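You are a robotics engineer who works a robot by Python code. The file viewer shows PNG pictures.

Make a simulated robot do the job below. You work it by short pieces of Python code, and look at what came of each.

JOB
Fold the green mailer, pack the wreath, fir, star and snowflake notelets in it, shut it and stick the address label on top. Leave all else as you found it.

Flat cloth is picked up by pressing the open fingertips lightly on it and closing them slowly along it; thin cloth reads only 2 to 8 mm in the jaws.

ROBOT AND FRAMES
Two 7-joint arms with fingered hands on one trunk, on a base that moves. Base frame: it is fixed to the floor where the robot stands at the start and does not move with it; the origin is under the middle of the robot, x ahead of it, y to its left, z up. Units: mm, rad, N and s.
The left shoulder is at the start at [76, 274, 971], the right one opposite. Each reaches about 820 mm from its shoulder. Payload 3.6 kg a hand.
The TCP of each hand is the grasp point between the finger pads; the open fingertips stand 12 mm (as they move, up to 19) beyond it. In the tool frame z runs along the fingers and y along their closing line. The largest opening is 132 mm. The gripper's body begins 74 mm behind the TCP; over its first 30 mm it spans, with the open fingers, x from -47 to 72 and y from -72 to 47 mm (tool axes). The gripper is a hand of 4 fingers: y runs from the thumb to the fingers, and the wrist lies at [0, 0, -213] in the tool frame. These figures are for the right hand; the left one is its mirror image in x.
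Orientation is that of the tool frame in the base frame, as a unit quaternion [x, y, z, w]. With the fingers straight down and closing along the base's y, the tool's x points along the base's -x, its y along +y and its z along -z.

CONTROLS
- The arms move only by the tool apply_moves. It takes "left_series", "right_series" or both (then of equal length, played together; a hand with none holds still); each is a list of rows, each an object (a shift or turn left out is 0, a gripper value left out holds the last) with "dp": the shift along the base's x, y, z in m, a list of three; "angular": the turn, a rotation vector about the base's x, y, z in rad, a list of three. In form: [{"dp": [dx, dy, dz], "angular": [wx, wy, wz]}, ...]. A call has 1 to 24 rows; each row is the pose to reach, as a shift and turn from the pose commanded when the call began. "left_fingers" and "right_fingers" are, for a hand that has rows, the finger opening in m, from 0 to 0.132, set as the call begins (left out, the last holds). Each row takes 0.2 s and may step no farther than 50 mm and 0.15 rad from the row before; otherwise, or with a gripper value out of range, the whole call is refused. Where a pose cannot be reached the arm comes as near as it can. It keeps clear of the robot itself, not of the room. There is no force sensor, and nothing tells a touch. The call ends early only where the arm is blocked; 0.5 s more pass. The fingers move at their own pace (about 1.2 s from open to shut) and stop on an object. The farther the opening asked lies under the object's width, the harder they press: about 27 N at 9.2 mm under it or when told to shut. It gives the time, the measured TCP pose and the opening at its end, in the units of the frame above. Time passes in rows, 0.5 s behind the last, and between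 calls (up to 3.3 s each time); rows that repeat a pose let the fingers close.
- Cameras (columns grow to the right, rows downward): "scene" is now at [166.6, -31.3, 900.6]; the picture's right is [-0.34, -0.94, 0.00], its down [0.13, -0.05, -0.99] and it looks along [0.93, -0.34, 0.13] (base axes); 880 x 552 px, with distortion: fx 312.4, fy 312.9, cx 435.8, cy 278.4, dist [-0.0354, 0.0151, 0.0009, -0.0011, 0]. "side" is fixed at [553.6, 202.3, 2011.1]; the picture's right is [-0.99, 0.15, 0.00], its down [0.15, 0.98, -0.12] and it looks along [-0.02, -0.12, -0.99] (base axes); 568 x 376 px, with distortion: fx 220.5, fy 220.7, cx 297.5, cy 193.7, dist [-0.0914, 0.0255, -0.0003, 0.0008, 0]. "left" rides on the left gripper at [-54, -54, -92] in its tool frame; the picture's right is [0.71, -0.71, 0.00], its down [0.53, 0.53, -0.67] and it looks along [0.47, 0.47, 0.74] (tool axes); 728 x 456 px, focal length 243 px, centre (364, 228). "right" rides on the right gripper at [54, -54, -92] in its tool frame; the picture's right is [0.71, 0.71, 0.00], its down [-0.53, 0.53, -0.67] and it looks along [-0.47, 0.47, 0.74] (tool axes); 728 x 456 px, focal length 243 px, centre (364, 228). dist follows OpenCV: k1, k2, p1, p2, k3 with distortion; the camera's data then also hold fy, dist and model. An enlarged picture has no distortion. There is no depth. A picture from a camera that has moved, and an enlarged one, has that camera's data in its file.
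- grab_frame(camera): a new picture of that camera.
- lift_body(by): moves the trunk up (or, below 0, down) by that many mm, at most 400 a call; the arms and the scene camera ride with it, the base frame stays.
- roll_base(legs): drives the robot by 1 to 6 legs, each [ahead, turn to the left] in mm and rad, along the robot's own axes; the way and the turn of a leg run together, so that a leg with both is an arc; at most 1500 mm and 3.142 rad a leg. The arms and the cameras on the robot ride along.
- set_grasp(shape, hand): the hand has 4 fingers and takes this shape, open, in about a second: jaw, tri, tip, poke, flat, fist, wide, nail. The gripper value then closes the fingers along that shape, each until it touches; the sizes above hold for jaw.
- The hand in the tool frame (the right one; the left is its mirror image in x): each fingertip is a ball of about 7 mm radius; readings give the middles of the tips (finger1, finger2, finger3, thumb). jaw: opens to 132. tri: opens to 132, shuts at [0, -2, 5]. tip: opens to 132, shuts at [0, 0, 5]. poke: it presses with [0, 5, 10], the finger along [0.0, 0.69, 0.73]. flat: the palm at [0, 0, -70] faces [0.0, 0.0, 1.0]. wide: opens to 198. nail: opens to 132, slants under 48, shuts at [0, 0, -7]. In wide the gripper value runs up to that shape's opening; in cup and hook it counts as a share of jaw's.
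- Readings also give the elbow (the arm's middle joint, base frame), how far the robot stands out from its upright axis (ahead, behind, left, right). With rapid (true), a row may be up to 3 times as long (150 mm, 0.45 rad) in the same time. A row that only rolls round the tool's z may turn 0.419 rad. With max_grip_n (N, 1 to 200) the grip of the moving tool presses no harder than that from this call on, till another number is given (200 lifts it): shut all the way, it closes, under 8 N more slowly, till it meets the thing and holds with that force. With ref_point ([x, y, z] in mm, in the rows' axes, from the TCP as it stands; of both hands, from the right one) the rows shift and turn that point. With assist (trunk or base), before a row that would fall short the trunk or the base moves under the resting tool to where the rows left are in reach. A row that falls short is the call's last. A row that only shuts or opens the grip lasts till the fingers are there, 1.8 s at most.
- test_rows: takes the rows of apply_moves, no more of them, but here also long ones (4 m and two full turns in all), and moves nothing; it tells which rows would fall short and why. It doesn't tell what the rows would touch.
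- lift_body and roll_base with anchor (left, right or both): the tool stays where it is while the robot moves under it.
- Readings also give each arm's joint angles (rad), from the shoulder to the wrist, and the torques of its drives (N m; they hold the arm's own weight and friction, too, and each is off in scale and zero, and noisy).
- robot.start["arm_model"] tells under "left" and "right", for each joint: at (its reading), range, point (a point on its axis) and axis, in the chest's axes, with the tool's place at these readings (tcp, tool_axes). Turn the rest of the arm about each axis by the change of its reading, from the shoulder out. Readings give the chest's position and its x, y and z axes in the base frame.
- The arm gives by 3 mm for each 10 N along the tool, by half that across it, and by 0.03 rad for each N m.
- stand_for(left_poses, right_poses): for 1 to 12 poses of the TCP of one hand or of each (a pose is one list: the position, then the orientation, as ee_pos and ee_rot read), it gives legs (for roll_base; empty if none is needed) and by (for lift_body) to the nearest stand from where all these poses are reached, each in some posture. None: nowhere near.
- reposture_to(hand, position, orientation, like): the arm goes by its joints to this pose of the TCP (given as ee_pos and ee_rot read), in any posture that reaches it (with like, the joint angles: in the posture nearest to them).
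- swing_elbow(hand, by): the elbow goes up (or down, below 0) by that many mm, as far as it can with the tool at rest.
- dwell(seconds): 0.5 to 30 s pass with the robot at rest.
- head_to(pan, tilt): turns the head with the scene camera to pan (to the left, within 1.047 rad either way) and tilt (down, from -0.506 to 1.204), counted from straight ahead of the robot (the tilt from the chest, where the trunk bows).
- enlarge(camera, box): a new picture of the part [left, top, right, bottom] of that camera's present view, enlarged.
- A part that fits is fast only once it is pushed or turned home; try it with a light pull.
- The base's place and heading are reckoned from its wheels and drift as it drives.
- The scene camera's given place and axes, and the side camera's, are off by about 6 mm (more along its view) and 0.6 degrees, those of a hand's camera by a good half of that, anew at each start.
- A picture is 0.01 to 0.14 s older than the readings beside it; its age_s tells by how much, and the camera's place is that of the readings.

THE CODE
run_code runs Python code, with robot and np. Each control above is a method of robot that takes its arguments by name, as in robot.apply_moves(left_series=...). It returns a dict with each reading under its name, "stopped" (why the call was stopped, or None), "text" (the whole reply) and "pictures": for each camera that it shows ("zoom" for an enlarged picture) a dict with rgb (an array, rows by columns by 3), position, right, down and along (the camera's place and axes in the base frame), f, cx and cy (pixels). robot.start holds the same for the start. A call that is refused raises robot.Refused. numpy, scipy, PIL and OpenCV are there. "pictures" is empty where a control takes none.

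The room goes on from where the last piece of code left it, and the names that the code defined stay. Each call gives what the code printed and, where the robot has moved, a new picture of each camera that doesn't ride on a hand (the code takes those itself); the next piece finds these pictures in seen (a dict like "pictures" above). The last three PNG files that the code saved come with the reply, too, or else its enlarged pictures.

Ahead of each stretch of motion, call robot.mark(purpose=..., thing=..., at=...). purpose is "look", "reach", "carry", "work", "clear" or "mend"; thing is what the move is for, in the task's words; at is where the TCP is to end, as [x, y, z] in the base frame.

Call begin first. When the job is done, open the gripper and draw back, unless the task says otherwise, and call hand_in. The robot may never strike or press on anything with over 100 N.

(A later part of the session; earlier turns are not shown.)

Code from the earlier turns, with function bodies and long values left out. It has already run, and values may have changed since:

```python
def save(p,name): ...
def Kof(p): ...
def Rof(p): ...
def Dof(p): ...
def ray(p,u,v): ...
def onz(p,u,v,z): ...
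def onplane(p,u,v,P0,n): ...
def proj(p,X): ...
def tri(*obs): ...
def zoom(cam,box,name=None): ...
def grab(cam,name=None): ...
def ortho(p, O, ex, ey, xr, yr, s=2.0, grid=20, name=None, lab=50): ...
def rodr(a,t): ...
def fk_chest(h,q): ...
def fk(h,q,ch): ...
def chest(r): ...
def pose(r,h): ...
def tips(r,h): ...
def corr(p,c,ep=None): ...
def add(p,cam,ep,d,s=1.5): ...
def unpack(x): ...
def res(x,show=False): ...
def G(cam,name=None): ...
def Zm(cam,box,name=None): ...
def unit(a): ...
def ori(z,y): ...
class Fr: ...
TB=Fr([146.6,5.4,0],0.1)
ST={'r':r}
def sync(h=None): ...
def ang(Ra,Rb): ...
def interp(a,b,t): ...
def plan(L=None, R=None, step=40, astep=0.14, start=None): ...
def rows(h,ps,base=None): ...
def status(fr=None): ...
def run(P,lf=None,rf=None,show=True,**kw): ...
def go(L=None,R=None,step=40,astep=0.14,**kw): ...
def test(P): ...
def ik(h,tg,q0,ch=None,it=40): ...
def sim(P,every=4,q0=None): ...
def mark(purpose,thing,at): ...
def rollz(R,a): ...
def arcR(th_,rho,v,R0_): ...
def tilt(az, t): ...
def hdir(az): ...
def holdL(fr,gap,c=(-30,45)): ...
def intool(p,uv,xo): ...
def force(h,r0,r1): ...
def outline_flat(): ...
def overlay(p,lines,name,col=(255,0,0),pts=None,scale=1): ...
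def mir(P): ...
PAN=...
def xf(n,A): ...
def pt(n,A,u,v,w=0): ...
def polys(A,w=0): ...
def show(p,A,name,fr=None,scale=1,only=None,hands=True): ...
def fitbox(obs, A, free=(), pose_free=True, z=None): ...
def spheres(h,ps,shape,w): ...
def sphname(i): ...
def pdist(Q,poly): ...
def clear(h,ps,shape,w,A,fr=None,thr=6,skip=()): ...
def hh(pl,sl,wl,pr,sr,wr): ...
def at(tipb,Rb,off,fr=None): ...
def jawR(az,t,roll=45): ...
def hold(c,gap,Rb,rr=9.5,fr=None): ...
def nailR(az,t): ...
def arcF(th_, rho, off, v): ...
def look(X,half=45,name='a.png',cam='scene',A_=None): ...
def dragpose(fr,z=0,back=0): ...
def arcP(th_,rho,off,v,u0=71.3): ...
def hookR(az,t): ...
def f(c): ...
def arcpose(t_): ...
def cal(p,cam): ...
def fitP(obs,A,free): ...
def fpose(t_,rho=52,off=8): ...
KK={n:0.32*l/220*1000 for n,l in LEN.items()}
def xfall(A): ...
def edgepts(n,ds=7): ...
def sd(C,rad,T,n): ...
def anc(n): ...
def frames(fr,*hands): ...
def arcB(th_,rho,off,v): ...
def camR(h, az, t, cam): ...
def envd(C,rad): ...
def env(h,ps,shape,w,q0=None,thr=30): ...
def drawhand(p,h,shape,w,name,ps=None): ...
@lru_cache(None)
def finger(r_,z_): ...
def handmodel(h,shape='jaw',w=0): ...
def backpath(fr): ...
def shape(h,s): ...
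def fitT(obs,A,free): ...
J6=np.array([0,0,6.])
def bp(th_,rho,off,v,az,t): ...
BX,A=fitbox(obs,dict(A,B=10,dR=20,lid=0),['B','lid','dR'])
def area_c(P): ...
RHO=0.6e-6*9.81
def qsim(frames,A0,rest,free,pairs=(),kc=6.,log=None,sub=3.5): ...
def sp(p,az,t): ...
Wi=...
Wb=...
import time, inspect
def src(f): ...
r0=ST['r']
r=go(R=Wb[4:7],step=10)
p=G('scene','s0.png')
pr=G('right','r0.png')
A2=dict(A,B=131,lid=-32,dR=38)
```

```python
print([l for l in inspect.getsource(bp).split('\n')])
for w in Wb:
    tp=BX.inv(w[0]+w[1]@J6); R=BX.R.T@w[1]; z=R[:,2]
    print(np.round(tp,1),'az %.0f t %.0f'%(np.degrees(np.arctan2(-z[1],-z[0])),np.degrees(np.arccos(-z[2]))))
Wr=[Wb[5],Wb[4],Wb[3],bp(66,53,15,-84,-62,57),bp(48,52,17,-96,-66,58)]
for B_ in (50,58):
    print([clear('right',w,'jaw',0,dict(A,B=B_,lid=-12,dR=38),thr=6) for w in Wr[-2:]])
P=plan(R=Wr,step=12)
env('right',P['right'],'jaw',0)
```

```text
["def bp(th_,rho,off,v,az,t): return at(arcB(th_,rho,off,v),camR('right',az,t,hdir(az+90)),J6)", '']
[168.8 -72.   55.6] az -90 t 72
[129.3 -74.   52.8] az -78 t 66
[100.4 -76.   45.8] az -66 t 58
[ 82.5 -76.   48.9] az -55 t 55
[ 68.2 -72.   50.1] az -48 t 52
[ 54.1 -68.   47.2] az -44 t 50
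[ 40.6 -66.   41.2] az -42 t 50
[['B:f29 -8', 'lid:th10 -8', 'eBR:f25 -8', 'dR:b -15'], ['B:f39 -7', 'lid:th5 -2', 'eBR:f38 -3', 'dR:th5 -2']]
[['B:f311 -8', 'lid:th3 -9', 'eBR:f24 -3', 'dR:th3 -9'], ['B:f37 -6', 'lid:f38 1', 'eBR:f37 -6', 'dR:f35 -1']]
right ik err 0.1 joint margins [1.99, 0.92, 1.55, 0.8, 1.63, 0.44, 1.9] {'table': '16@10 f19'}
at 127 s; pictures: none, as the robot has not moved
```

```python
def rp(tip,az,t,h='right',cam=None): return at(tip,camR(h,az,t,hdir(az+90 if cam is None else cam)),J6)
Wr=[Wb[5],Wb[4],Wb[3],Wb[2],rp([124,-108,30],-70,62),rp([126,-150,24],-62,62)]
for B_ in (45,52,60):
    print(B_,[clear('right',w,'jaw',0,dict(A,B=B_,lid=-12,dR=38),thr=8) for w in Wr[-2:]])
P=plan(R=Wr,step=13)
print(len(P['right']))
env('right',P['right'],'jaw',0)
print(KK, RHO)
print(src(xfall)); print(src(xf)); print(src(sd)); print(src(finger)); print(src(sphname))
```

```text
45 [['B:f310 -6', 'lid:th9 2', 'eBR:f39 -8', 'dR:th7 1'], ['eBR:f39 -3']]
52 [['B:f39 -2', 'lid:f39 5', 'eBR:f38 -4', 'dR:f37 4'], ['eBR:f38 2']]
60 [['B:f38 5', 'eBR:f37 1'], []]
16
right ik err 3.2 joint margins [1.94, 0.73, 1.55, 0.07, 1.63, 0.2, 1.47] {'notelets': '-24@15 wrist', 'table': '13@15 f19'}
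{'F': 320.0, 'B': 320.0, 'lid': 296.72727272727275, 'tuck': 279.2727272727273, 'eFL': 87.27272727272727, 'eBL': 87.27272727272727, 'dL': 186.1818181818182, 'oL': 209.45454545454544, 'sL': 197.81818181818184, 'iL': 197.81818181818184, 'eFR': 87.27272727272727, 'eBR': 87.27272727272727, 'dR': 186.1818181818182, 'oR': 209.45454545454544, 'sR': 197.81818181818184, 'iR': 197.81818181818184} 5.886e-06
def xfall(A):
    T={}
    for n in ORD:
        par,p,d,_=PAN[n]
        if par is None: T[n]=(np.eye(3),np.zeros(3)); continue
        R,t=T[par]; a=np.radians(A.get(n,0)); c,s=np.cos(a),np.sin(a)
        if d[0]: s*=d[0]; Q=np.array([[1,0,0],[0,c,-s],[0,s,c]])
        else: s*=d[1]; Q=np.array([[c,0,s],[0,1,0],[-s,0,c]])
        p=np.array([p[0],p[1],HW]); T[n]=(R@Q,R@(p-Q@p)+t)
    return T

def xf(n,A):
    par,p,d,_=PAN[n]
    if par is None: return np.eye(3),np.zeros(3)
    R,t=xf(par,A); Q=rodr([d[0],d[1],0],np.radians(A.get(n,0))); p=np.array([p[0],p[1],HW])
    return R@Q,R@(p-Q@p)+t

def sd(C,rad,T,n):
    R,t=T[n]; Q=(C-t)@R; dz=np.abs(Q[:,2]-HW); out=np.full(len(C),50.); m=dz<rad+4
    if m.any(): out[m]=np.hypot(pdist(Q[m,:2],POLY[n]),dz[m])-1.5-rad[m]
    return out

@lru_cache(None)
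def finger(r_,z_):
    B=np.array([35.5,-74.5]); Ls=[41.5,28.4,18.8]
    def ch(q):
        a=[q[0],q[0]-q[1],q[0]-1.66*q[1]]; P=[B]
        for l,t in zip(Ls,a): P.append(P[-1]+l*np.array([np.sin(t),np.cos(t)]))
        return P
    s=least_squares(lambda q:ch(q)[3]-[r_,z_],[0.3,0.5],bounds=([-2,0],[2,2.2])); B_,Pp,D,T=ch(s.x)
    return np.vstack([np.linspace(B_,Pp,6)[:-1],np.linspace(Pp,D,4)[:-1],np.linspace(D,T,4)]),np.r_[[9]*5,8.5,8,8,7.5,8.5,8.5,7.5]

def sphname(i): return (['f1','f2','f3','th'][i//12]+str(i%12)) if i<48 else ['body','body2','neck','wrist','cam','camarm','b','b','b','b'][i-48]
at 127 s; pictures: none, as the robot has not moved
```

```python
Wr=[Wb[5],Wb[4],Wb[3],Wb[2],rp([126,-105,32],-80,60),rp([130,-158,22],-90,54)]
for B_ in (45,52,60):
    print(B_,[clear('right',w,'jaw',0,dict(A,B=B_,lid=-12,dR=38),thr=8) for w in Wr[-2:]])
P=plan(R=Wr,step=13)
print(len(P['right']))
env('right',P['right'],'jaw',0,thr=50)
fs=frames(BX,('left',[pose(ST['r'],'left')],'jaw',0),('right',[pose(ST['r'],'right')]+P['right'],'jaw',0))
hist,rest=qsim(fs,dict(A,B=130,lid=-22,dR=38),dict(A,B=62,lid=-7,dR=41),['B','lid','dR','eBR'],log=2)
```

```text
45 [['B:f39 -8', 'lid:f310 -3', 'eBR:f24 -8', 'dR:f310 -3'], ['eBR:f39 -2']]
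52 [['B:f39 -4', 'lid:f39 0', 'eBR:f39 -4', 'dR:f37 -2'], ['eBR:f38 1']]
60 [['B:f38 1', 'lid:f38 6', 'eBR:f38 2', 'dR:f35 2'], ['eBR:f37 6']]
17
right ik err 0.1 joint margins [1.78, 0.95, 1.55, 1.02, 1.63, 0.44, 1.97] {'notelets': '14@13 wrist', 'table': '13@16 f110'}
0 {'B': 130, 'lid': -26, 'dR': 41, 'eBR': 0} ['B:Rf211 6.9', 'dL:Lwrist 1.1']
2 {'B': 121, 'lid': -14, 'dR': 41, 'eBR': 0} ['B:Rf211 3.5', 'dL:Lwrist 0.4']
4 {'B': 108, 'lid': -7, 'dR': 41, 'eBR': 0} ['B:Rf310 2.2', 'lid:Rf39 1.6']
6 {'B': 96, 'lid': -4, 'dR': 41, 'eBR': 0} ['lid:Rf37 1.3']
8 {'B': 86, 'lid': -2, 'dR': 41, 'eBR': -1} ['lid:Rf35 0.8', 'dR:Rf35 0.8']
10 {'B': 75, 'lid': -9, 'dR': 41, 'eBR': -1} ['lid:Rf37 0.6', 'dR:Rf37 0.6']
12 {'B': 59, 'lid': -12, 'dR': 41, 'eBR': -1} ['B:Rf38 0.2']
14 {'B': 58, 'lid': -13, 'dR': 41, 'eBR': 2} ['eBR:Rf37 0.2']
16 {'B': 56, 'lid': -13, 'dR': 41, 'eBR': 0} []
17 {'B': 56, 'lid': -13, 'dR': 41, 'eBR': -1} []
at 127 s; pictures: none, as the robot has not moved
```

```python
Wr=[Wb[5],Wb[4],Wb[3],Wb[2],rp([124,-105,31],-83,57),rp([130,-158,22],-92,53)]
P=plan(R=Wr,step=13)
env('right',P['right'],'jaw',0,thr=50)
mark('reach','right back ear of the mailer',Wr[-1][0])
r=run(P)
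p=G('scene','s0.png')
pr=G('right','r0.png')
show(p,dict(A,B=56,lid=-13),'s1.png',scale=2)
```

```text
right ik err 0.1 joint margins [1.76, 0.95, 1.55, 1.02, 1.63, 0.44, 1.97] {'notelets': '26@13 wrist', 'table': '13@16 f110'}
L tcp [-27.2  32.2  14.6] err [-0.2 -1.3 14.8] aerr 0.019 w 0.0 q [0.94, 0.61, -1.61, 1.98, -2.6, 0.61, -1.87] elb [ 282.6  399.2 1066.9]
   tau [1.52, 4.89, -4.98, -6.16, 0.74, 2.56, 0.3]
R tcp [ 129.5 -162.7   25.2] err [-0.3  0.1 -0.4] aerr 0.003 w 0.0 q [0.61, 0.79, -0.8, 1.26, -1.15, 1.09, -0.74] elb [ 214.7 -470.2 1045.2]
   tau [14.55, 5.99, 5.7, 1.87, 0.65, 0.06, -0.13]
t 130.9 chest [150.2, 5.6, 1212.6] stopped None
at 131 s; pictures: scene, side, s0.png, r0.png, s1.png
```

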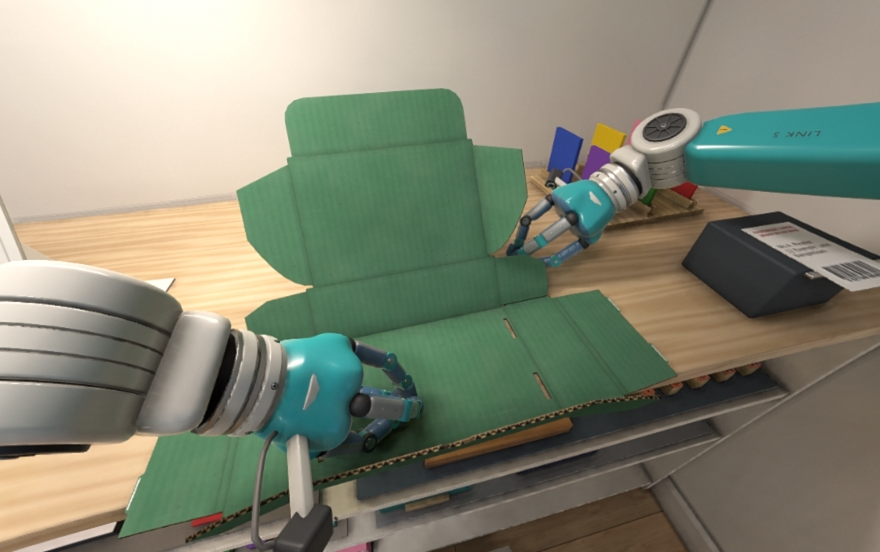

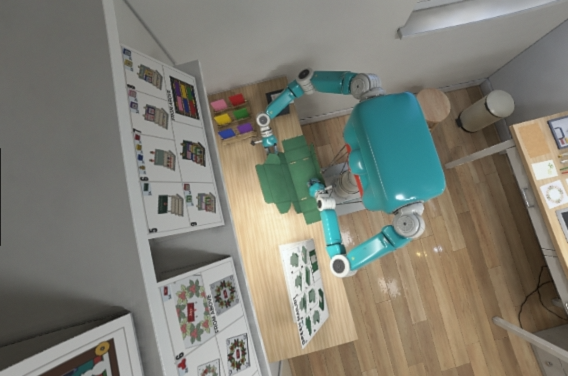

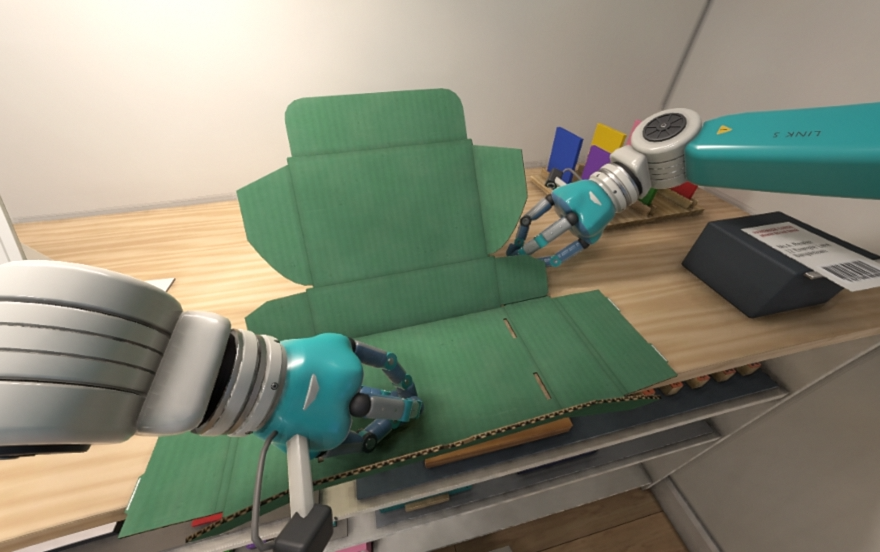

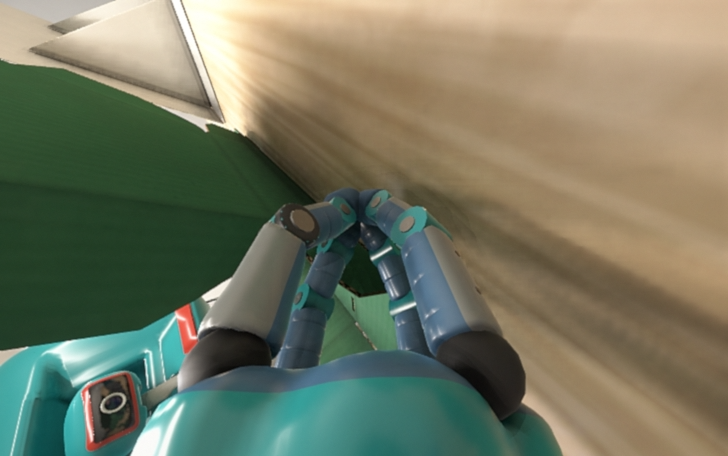

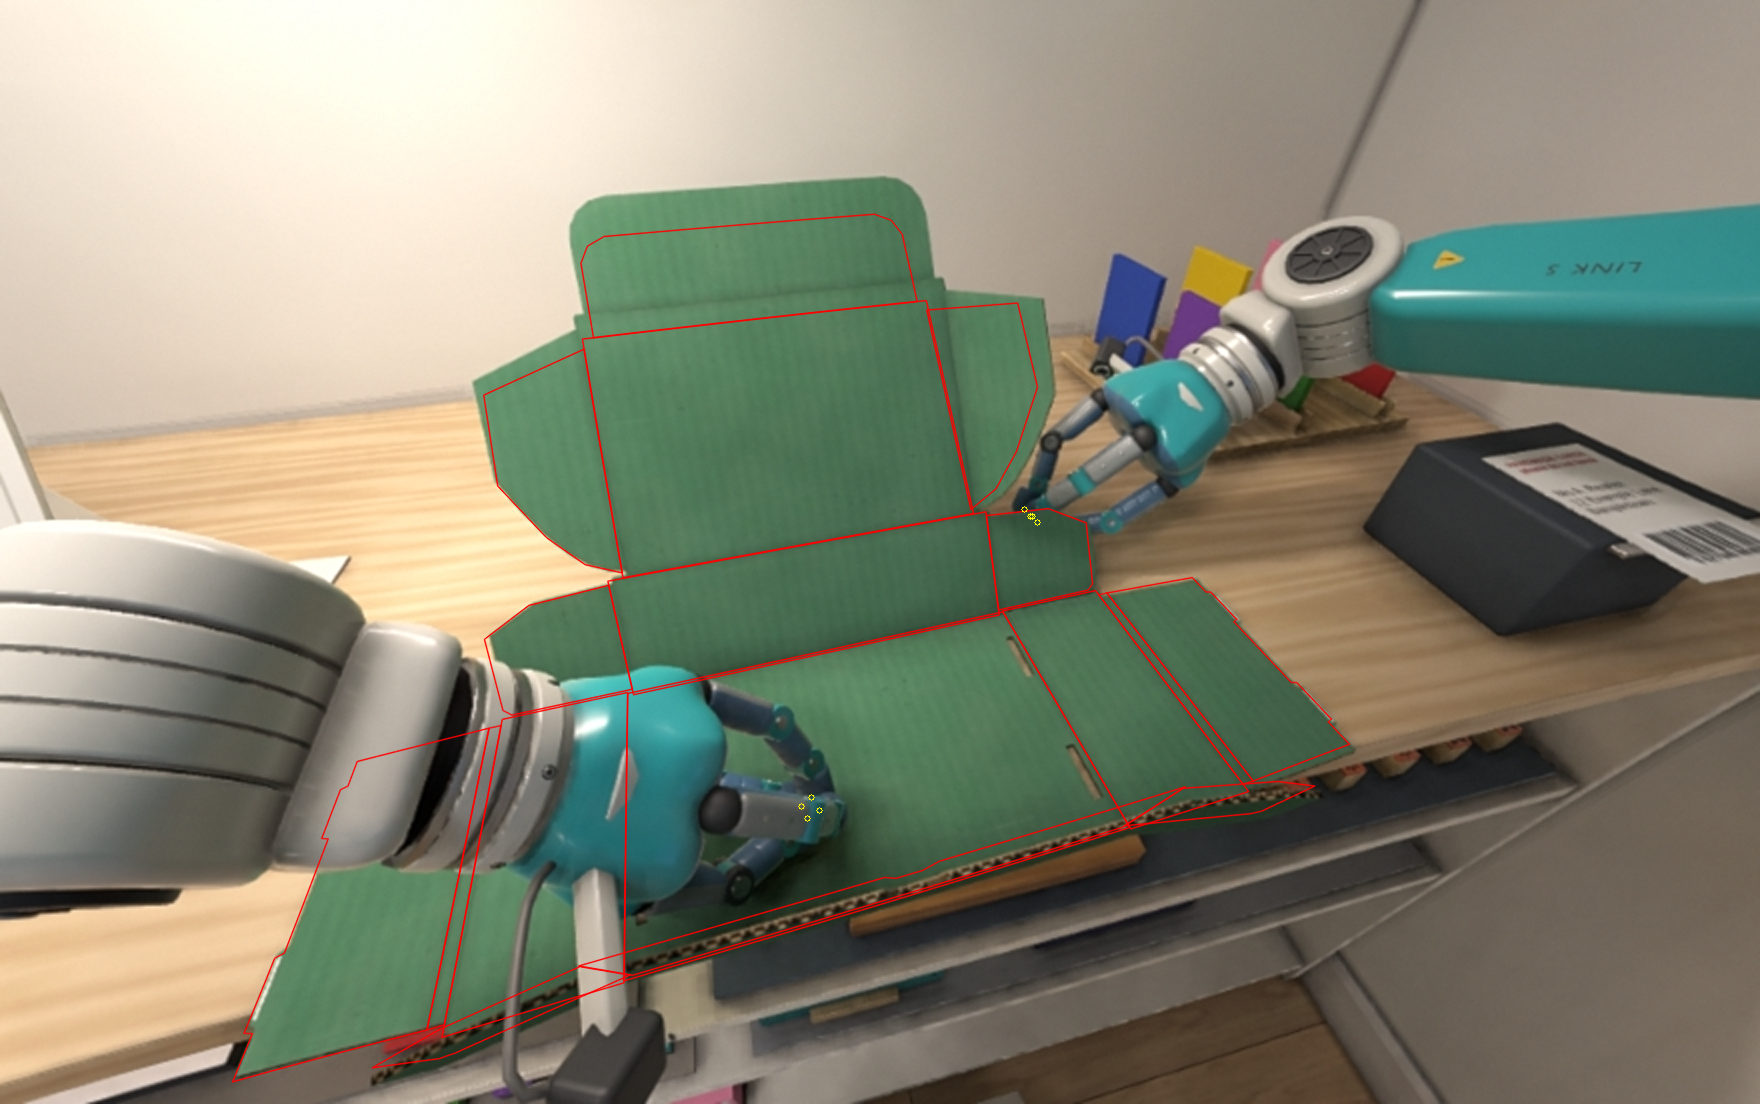

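```python
obs=[(p,(1355/2,749/2),'iR',(-65,-247.4,0)),(p,(1197/2,581/2),'iR',(65,-247.4,0)),(p,(236/2,1080/2),'iL',(-65,247.4,0)),
(p,(1019/2,655/2),'base',(37.8,-106.5,0)),(p,(1084/2,771/2),'base',(-37.8,-106.5,0)),
(p,(574/2,316/2),'lid',(273,102,0)),(p,(943/2,278/2),'lid',(273,-102,0)),(p,(473/2,382/2),'dL',(248,157,0)),(p,(1044/2,299/2),'dR',(248,-157,0)),
(p,(990/2,513/2),'B',(136.3,-110,0)),(p,(612/2,582/2),'B',(136.3,110,0)),(p,(1090/2,522/2),'eBR',(117.9,-176.7,0)),(p,(490/2,634/2),'eBL',(117.9,176.7,0))]
BXn,An=fitbox(obs,dict(A,B=56,lid=-6),free=('B','lid','dR','dL','eBR','eBL'))
BX,A=BXn,An
print(TB.inv(BX.O),np.degrees(BX.th-TB.th))
show(p,A,'s1.png',scale=2)
```

```text
res [-0.  -0.4 -0.1 -0.9 -0.3 -0.9  0.4  0.3  0.3 -0.4 -1.   1.4  1.6  1.1 -0.3  0.8 -0.   0.1  0.1 -0.3 -0.7 -0.8 -0.1  0.9  0.5  0.8] shift [-1.4 -1.4  0. ] dth -0.42 deg {'B': 56.8, 'lid': -1.5, 'dR': 43.0, 'dL': -5.1, 'eBR': -1.6, 'eBL': -4.3}
[331.5 -51.6 802.8] 2.839087532835654
at 131 s; pictures: s1.png
```

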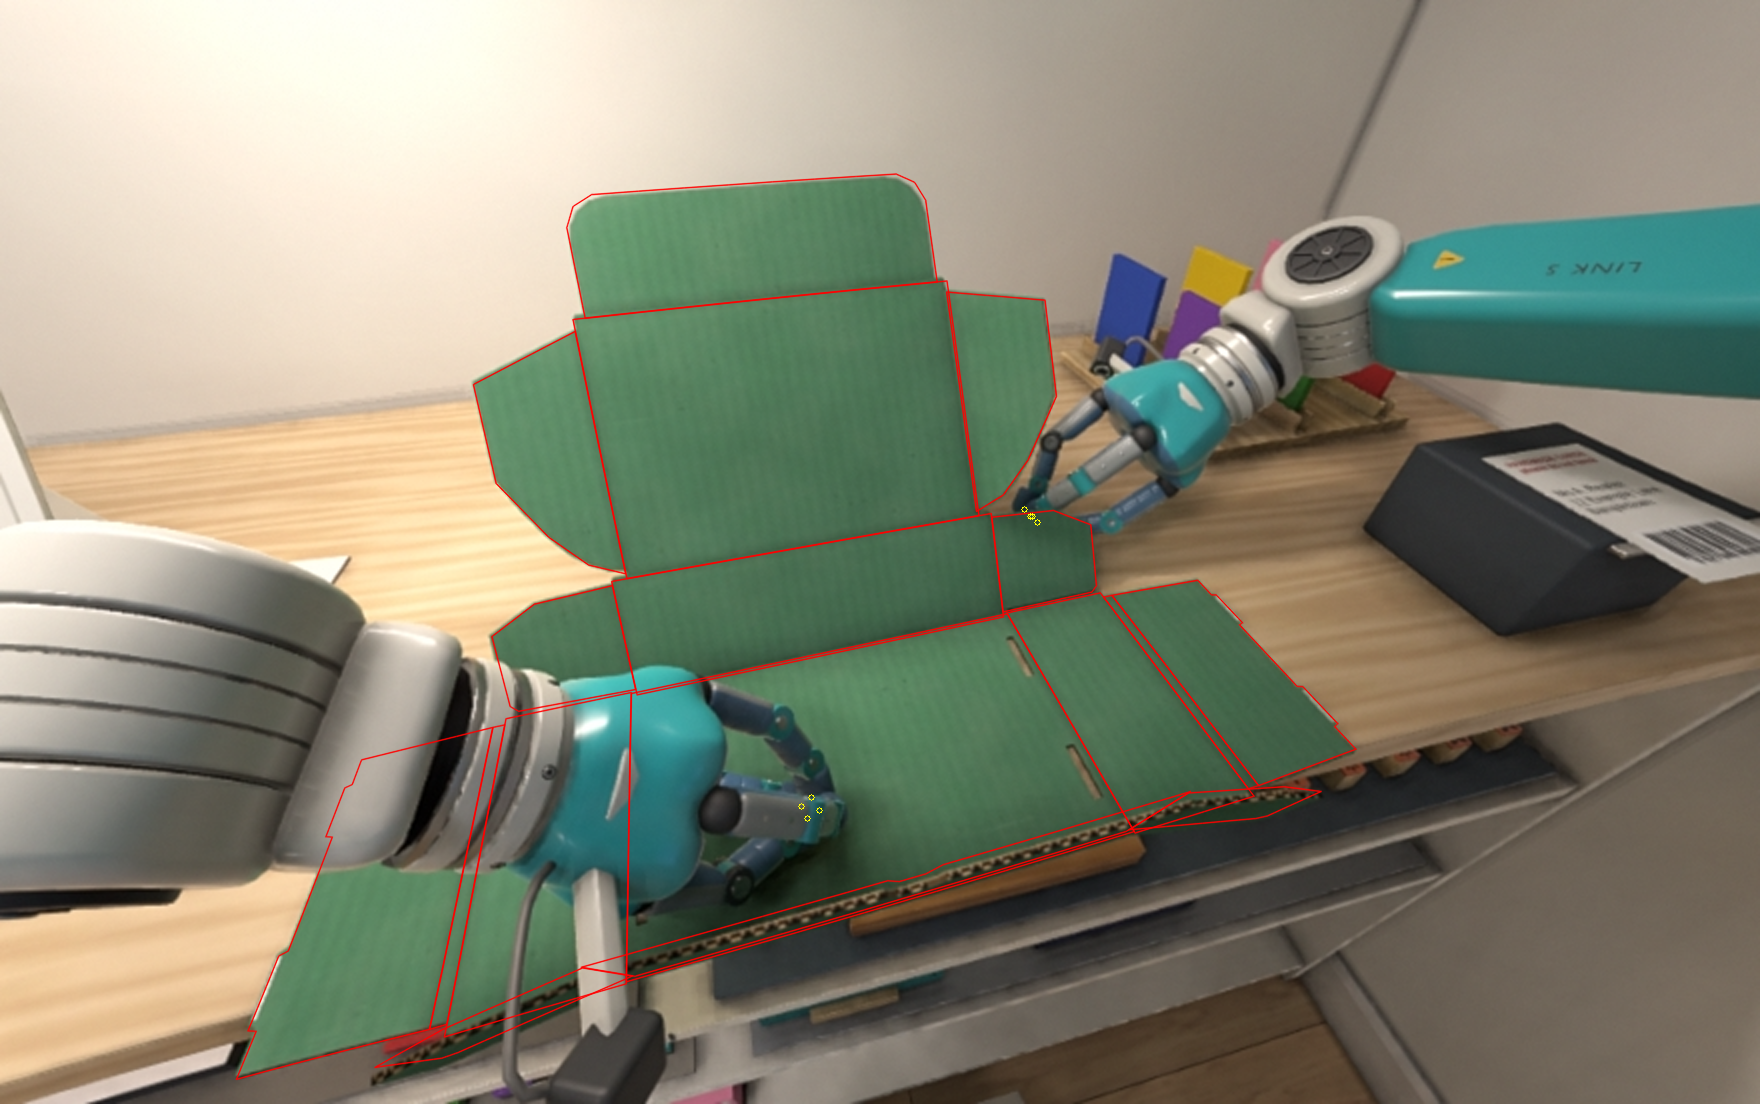

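```python
REST=dict(A,B=62,lid=3,F=78)
def ept(n,phi,rho,h,off,A_=None,dw=0):
    a=dict(A_ or A); a[n]=phi; par=PAN[n][0]; a[par]=a[par]+dw
    su=1 if par=='B' else -1; sv=1 if n[-1]=='L' else -1
    return pt(n,a,su*(71.3+h),sv*(110+rho),-1.5-off)
EB=[rp(ept('eBR',ph,rho,h,15,dw=dw),az,t) for ph,rho,h,dw,az,t in [(5,47,36,2,-92,52),(30,48,32,5,-95,50),(60,48,30,5,-100,48),(90,48,30,0,-105,44),(118,48,28,-5,-110,38),(142,48,27,-8,-115,32)]]
EBr=[EB[4],EB[3],rp(ept('eBR',62,52,30,22),-100,46)]
EF=[rp(ept('eFR',ph,rho,h,off,dw=dw),az,t) for ph,rho,h,off,dw,az,t in [(-10,48,38,28,0,-105,42),(10,48,36,15,3,-105,42),(35,48,34,15,6,-102,42),(62,48,32,15,5,-95,40),(90,48,32,15,0,-88,38),(118,48,30,15,-5,-80,34),(142,48,30,15,-8,-72,30)]]
EFr=[EF[5],EF[4],rp(ept('eFR',62,52,34,22),-95,40)]
TR=[rp([-20,-182,78],-100,44),rp([-75,-188,84],-103,42),rp([-108,-176,66],-105,42)]
W=EB+EBr+TR+EF+EFr
for w in W: print(np.round(BX.inv(w[0]+w[1]@J6)),end=' ')
P=plan(R=W,step=16)
print(len(P['right']))
env('right',P['right'],'jaw',0,thr=50)
Lp=pose(ST['r'],'left')
fs=frames(BX,('left',[Lp],'jaw',0),('right',[pose(ST['r'],'right')]+P['right'],'jaw',0))
t0=time.time()
hist,rest=qsim(fs,A,REST,['B','lid','dR','eBR','F','eFR'],log=2)
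print(time.time()-t0,rest)
```

```text
[  99. -158.   24.] [  77. -159.   32.] [  55. -147.   41.] [  48. -125.   50.] [  50. -101.   51.] [ 58. -81.  46.] [  50. -101.   51.] [  48. -125.   50.] [  58. -154.   43.] [ -20. -182.   78.] [ -75. -188.   84.] [-108. -176.   66.] [-115. -152.   28.] [ -84. -160.   33.] [ -60. -158.   34.] [ -40. -146.   35.] [ -31. -125.   40.] [ -33. -101.   42.] [-43. -81.  41.] [ -33. -101.   42.] [ -31. -125.   40.] [ -44. -154.   39.] 54
right ik err 0.1 joint margins [1.28, 1.05, 1.38, 0.1, 0.73, 0.94, 2.25] {'notelets': '41@0 wrist', 'wallR': '28@31 arm3', 'table': '14@0 f110'}
0 {'B': 57, 'lid': 0, 'dR': 43, 'eBR': -2, 'F': 78, 'eFR': -10} []
2 {'B': 61, 'lid': 1, 'dR': 43, 'eBR': 16, 'F': 78, 'eFR': -10} ['eBR:Rf37 0.4']
4 {'B': 62, 'lid': 1, 'dR': 43, 'eBR': 36, 'F': 78, 'eFR': -10} ['eBR:Rf37 0.6']
6 {'B': 59, 'lid': 1, 'dR': 43, 'eBR': 56, 'F': 78, 'eFR': -10} ['eBR:Rf37 0.8']
8 {'B': 59, 'lid': 1, 'dR': 43, 'eBR': 77, 'F': 78, 'eFR': -10} ['eBR:Rf39 0.8']
10 {'B': 55, 'lid': 0, 'dR': 43, 'eBR': 101, 'F': 78, 'eFR': -10} ['eBR:Rf310 1.4']
12 {'B': 50, 'lid': 0, 'dR': 43, 'eBR': 125, 'F': 78, 'eFR': -10} ['eBR:Rth11 2.2']
14 {'B': 50, 'lid': 0, 'dR': 43, 'eBR': 126, 'F': 78, 'eFR': -10} ['eBR:Rth11 2.0']
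16 {'B': 57, 'lid': 0, 'dR': 43, 'eBR': 102, 'F': 78, 'eFR': -10} ['eBR:Rf310 1.5']
18 {'B': 58, 'lid': 0, 'dR': 43, 'eBR': 75, 'F': 78, 'eFR': -10} ['eBR:Rf38 0.2']
20 {'B': 57, 'lid': 0, 'dR': 43, 'eBR': 64, 'F': 78, 'eFR': -10} []
22 {'B': 57, 'lid': 0, 'dR': 43, 'eBR': 64, 'F': 78, 'eFR': -10} []
24 {'B': 57, 'lid': 0, 'dR': 43, 'eBR': 64, 'F': 78, 'eFR': -10} []
26 {'B': 57, 'lid': 0, 'dR': 43, 'eBR': 64, 'F': 78, 'eFR': -10} []
28 {'B': 57, 'lid': 0, 'dR': 43, 'eBR': 64, 'F': 78, 'eFR': -10} []
30 {'B': 57, 'lid': 0, 'dR': 43, 'eBR': 64, 'F': 78, 'eFR': -10} []
32 {'B': 57, 'lid': 0, 'dR': 43, 'eBR': 64, 'F': 78, 'eFR': -10} []
34 {'B': 57, 'lid': 0, 'dR': 43, 'eBR': 64, 'F': 78, 'eFR': -10} []
36 {'B': 57, 'lid': 0, 'dR': 43, 'eBR': 64, 'F': 81, 'eFR': 0} ['eFR:Rth7 0.4']
38 {'B': 57, 'lid': 0, 'dR': 43, 'eBR': 64, 'F': 82, 'eFR': 20} ['eFR:Rth8 0.4']
40 {'B': 57, 'lid': 0, 'dR': 43, 'eBR': 64, 'F': 83, 'eFR': 41} ['eFR:Rth8 0.7']
42 {'B': 57, 'lid': 0, 'dR': 43, 'eBR': 64, 'F': 81, 'eFR': 64} ['eFR:Rth8 0.6']
44 {'B': 57, 'lid': 0, 'dR': 43, 'eBR': 64, 'F': 78, 'eFR': 88} ['eFR:Rth9 0.6']
46 {'B': 57, 'lid': 0, 'dR': 43, 'eBR': 64, 'F': 71, 'eFR': 116} ['eFR:Rf39 1.5']
48 {'B': 57, 'lid': 0, 'dR': 43, 'eBR': 64, 'F': 65, 'eFR': 139} ['eFR:Rf39 1.6']
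50 {'B': 57, 'lid': 0, 'dR': 43, 'eBR': 64, 'F': 72, 'eFR': 117} ['eFR:Rf39 1.5']
52 {'B': 57, 'lid': 0, 'dR': 43, 'eBR': 64, 'F': 78, 'eFR': 88} []
54 {'B': 57, 'lid': 0, 'dR': 43, 'eBR': 64, 'F': 78, 'eFR': 66} []
59.194342374801636 {'B': 62, 'lid': 3, 'F': 78, 'eFL': np.float64(-7.4), 'eFR': np.float64(65.57302200997944), 'eBR': np.float64(64.49227772167524), 'dR': 43.0, 'dL': -5.1, 'eBL': -4.3}
at 131 s; pictures: none, as the robot has not moved
```

```python
def rq(tip,az,t,roll=0,h='right'):
    R=camR(h,az,t,hdir(az+(90 if h=='right' else -90))); return at(tip,rollz(R,np.radians(-roll if h=='right' else roll)),J6)
def camaz(h,ps):
    c=BX.R.T@ps[1]@np.array([54 if h=='right' else -54,-54,0.]); return np.degrees(np.arctan2(c[1],c[0]))
TR=[rq([-20,-180,78],-95,42,35),rq([-75,-186,84],-93,40,62),rq([-108,-176,66],-92,38,85)]
EF=[rq(ept('eFR',ph,rho,h,off,dw=dw),az,t,90) for ph,rho,h,off,dw,az,t in [(-8,50,38,27,0,-92,38),(10,48,36,15,3,-92,38),(35,48,34,15,6,-92,38),(62,48,32,15,5,-90,38),(90,48,32,15,0,-86,36),(118,48,30,15,-5,-80,33),(142,48,28,15,-8,-72,30)]]
EFr=[EF[5],EF[4],rq(ept('eFR',62,52,34,22),-95,36,95)]
W=EB+EBr+TR+EF+EFr
print([round(camaz('right',w)) for w in W])
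P=plan(R=W,step=[16]*9+[30,30,25,22]+[16]*9)
print(len(P['right']))
env('right',P['right'],'jaw',0,thr=50)
a_=dict(A,eBR=66)
for w in TR+EF[:1]: print(clear('right',w,'jaw',0,a_,thr=12))
print([hh(Lp,'jaw',0,w,'jaw',0) for w in (EB[-1],EF[-1])])
test(P)
```

```text
[-2, -5, -10, -15, -20, -25, -20, -15, -10, 22, 52, 82, 88, 88, 88, 90, 94, 100, 108, 100, 94, 91]
51
right ik err 0.1 joint margins [1.38, 1.12, 1.47, 0.15, 0.73, 0.9, 1.34] {'notelets': '41@0 wrist', 'wallR': '33@29 arm3', 'table': '14@0 f110'}
[]
[]
[]
['eFR:f17 -3']
['f27-f38 107', 'f19-f19 87']
every row is in reach
right fingertips at the last pose, as now bent (base frame): [[463.0, -169.0, 844.0], [466.0, -175.0, 841.0], [459.0, -174.0, 840.0], [456.0, -168.0, 844.0]]
at 131 s; pictures: scene, side
```

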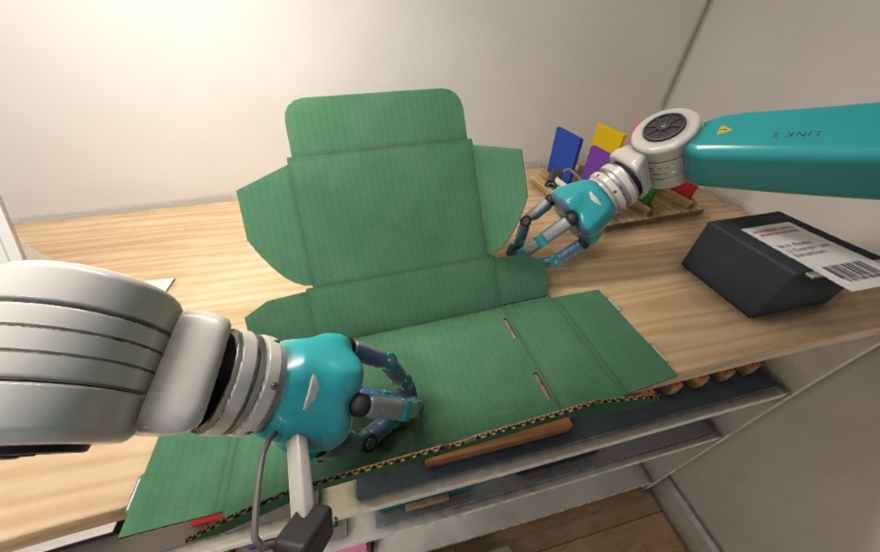

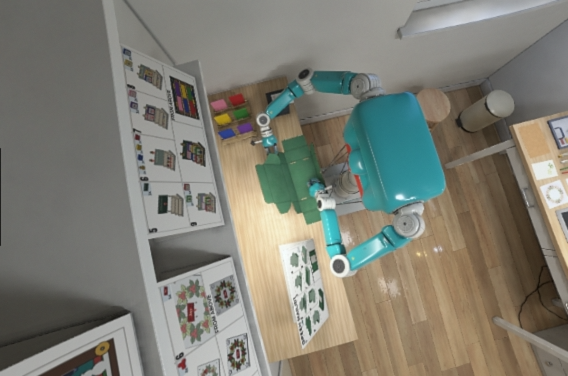

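```python
mark('work','right back ear of the mailer',EB[-1][0])
r0=ST['r']
r=go(R=EB,step=16)
p1=G('scene','s0.png')
r=go(R=EBr,step=18)
p=G('scene','s2.png')
Z=look(BX([50,-120,40]),90,'z1.png',A_=dict(A,eBR=64))
```

```text
L tcp [-26.1  33.3  14.6] err [-0.2 -1.4 14.8] aerr 0.019 w 0.0 q [0.94, 0.61, -1.61, 1.98, -2.6, 0.61, -1.87] elb [ 285.8  397.7 1062.8]
   tau [1.59, 4.93, -5.0, -5.99, 0.82, 2.56, 0.25]
R tcp [ 56.5 -84.   51.1] err [-0.1  0.3 -0.1] aerr 0.005 w 0.0 q [0.63, 0.89, -1.0, 2.04, -2.13, 0.99, 0.74] elb [ 211.  -488.2 1061.2]
   tau [11.92, 5.03, 5.86, 2.06, -0.06, -0.18, -0.13]
t 133.9 chest [150.2, 5.7, 1212.6] stopped None
L tcp [-26.   33.3  14.6] err [-0.1 -1.4 14.8] aerr 0.019 w 0.0 q [0.94, 0.61, -1.6, 1.99, -2.6, 0.61, -1.87] elb [ 286.7  395.8 1068.1]
   tau [1.56, 4.59, -5.09, -6.34, 0.75, 2.62, 0.3]
R tcp [  57.5 -158.3   46. ] err [ 0.3 -0.2 -1.3] aerr 0.008 w 0.0 q [0.51, 1.09, -0.92, 1.83, -1.37, 0.75, -0.26] elb [ 164.3 -534.6 1086.6]
   tau [11.46, 7.23, 6.0, 1.72, 0.24, -0.17, -0.1]
t 135.7 chest [149.6, 5.4, 1212.0] stopped None
at 136 s; pictures: scene, side, s0.png, s2.png, z1.png
```

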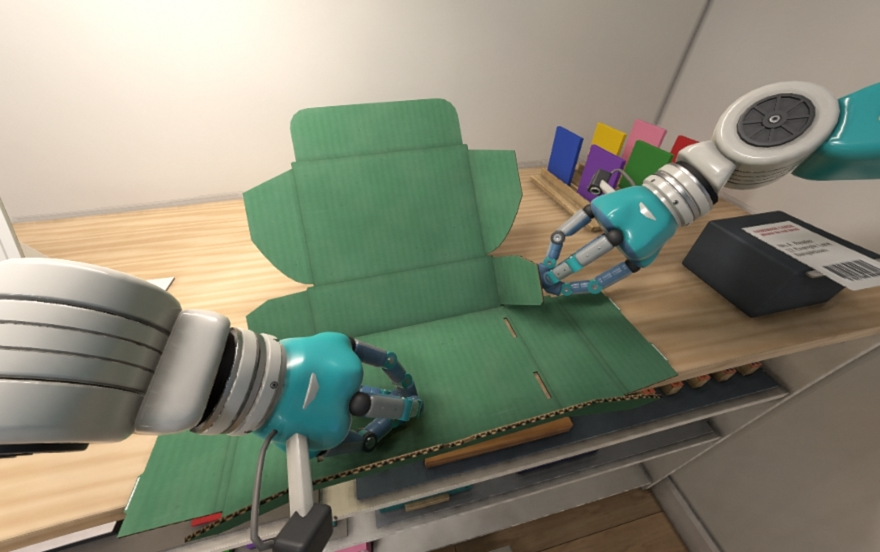

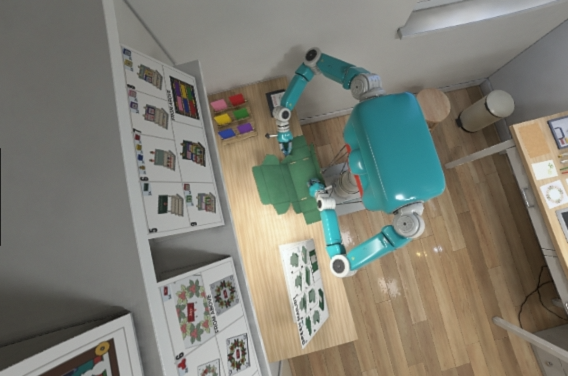

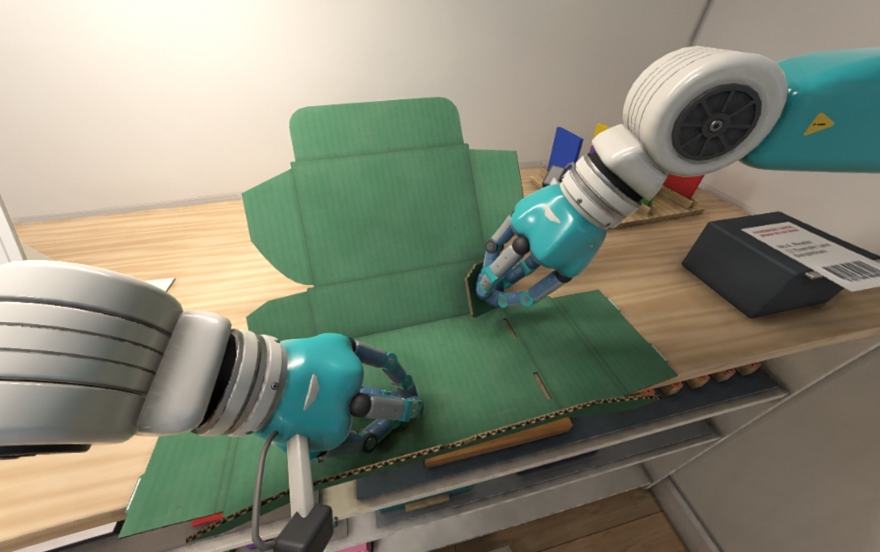

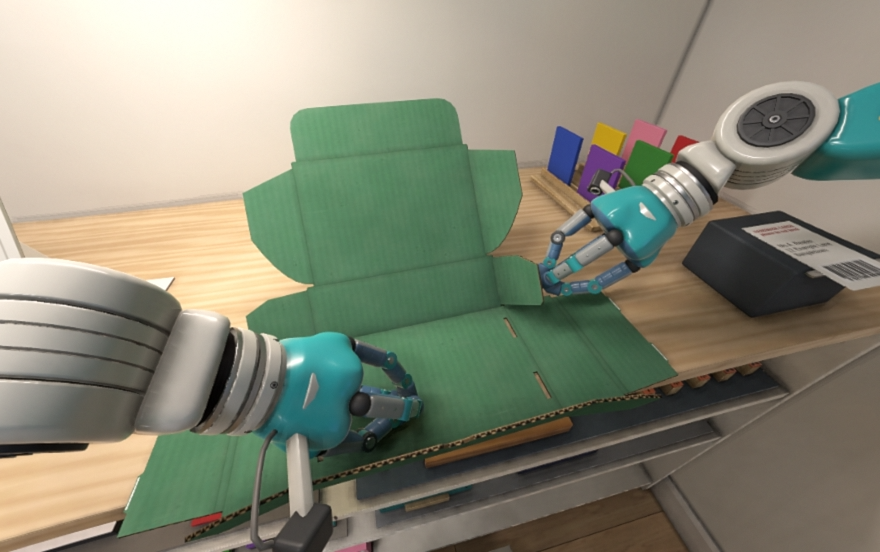

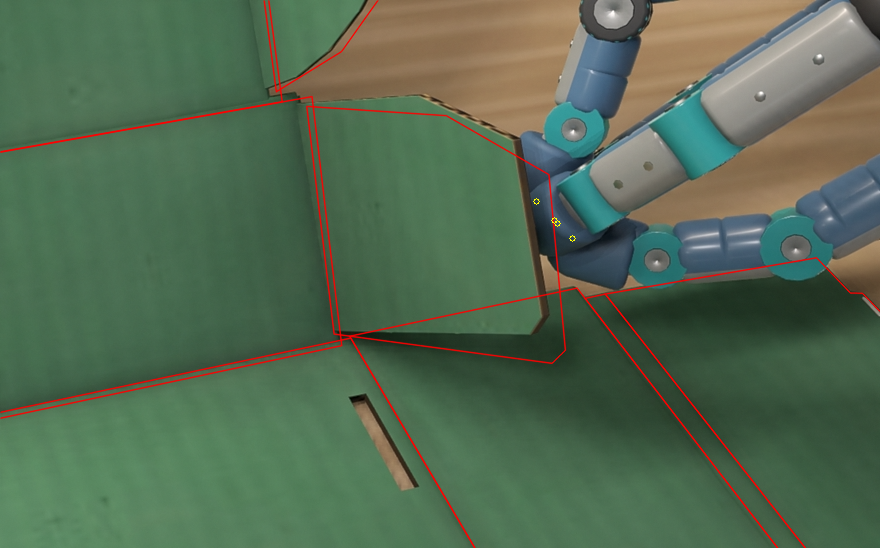

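```python
obs=[(Z,(298,100),'B',(136.3,-110,0)),(Z,(421,98),'eBR',(131.2,-151.6,0)),(Z,(514,140),'eBR',(117.9,-176.7,0)),(Z,(540,315),'eBR',(78,-176.7,0)),(Z,(383,442),'base',(37.8,-106.5,0)),
(p,(292,162),'lid',(273,102,0)),(p,(467,144),'lid',(273,-102,0)),(p,(244,194),'dL',(248,157,0)),(p,(515,151),'dR',(248,-157,0)),(p,(677,374.5),'iR',(-65,-247.4,0)),(p,(118,534),'iL',(-65,247.4,0))]
_,An=fitbox(obs,dict(A,B=50,eBR=64),free=('B','lid','dR','dL','eBR'))
obs1=[(p1,(291,161),'lid',(273,102,0)),(p1,(468,144),'lid',(273,-102,0)),(p1,(243,193),'dL',(248,157,0)),(p1,(517,151),'dR',(248,-157,0)),(p1,(677,374.5),'iR',(-65,-247.4,0)),(p1,(118,534),'iL',(-65,247.4,0)),(p1,(306,287),'B',(136.3,110,0)),(p1,(470,314),'eBR',(78,-176.7,0))]
_1,An1=fitbox(obs1,dict(A,B=50,eBR=135),free=('B','lid','dR','dL','eBR'))
show(p1,An1,'s1.png',scale=2,fr=_1)
show(p,An,'s2.png',scale=2,fr=_)
print(robot.start['text'][:1500])
```

```text
res [ 0.1 -1.3 -0.7 -0.8 -0.  -0.   0.6  0.7 -0.4 -0.7 -0.6  1.   1.4  0.7  0.3 -0.6  0.  -0.   0.6 -0.6 -0.8 -0.1] shift [1.4 0.5 0. ] dth -0.39 deg {'B': 49.4, 'lid': 1.1, 'dR': 41.6, 'dL': -5.8, 'eBR': 68.1}
res [-0.9  1.3  1.3 -0.1 -0.1  0.3 -0.5  0.7 -0.8 -0.2  0.3 -0.6  0.7  0.9  0.   0.7] shift [1.9 0.9 0. ] dth -0.40 deg {'B': 50.4, 'lid': 1.9, 'dR': 40.9, 'dL': -6.3, 'eBR': 139.8}
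time: 0.0
left_ee_pos: [354.7, -24.0, 998.6]
left_ee_rot: [0.0, 1.0, 0.0, 0.0]
left_width: 131.9
left_shape: jaw
left_fingertips: [[-73.5, 0.0, 5.2], [0.2, 72.7, 4.9], [73.2, -0.1, 5.1], [0.1, -73.2, 5.1]]
left_joint angles: [2.073, 0.421, -0.881, 1.534, -1.203, 1.974, 0.143]
left_joint torques: [10.28, 6.3, 4.14, -3.78, -0.11, -0.04, 0.2]
left_elbow: [360.5, 236.8, 1089.2]
right_ee_pos: [285.0, -305.9, 1001.2]
right_ee_rot: [-0.001, 1.0, 0.0, -0.001]
right_width: 132.2
right_shape: jaw
right_fingertips: [[72.1, 0.1, 5.1], [-0.4, 71.7, 4.8], [-71.1, 0.4, 5.4], [0.8, -72.9, 5.3]]
right_joint angles: [1.749, 1.578, -0.634, 2.192, -0.766, 2.011, 2.869]
right_joint torques: [8.44, 1.58, 3.9, -2.52, -0.04, 0.08, -0.09]
right_elbow: [197.7, -545.8, 1074.4]
trunk travel left (down, up): [-225.0, 451.0]
robot x, y, heading: [-1.6, 2.3, 0.001]
stands out: [435.0, 250.0, 341.0, 611.0]
chest position: [34.8, -0.9, 947.0]
chest axes: [[0.9867, 0.0, -0.1623], [0.0, 1.0, 0.0], [0.1623, 0.0, 0.9867]]
head pan, tilt: [-0.349, -0.136]
at 136 s; pictures: s1.png, s2.png
```

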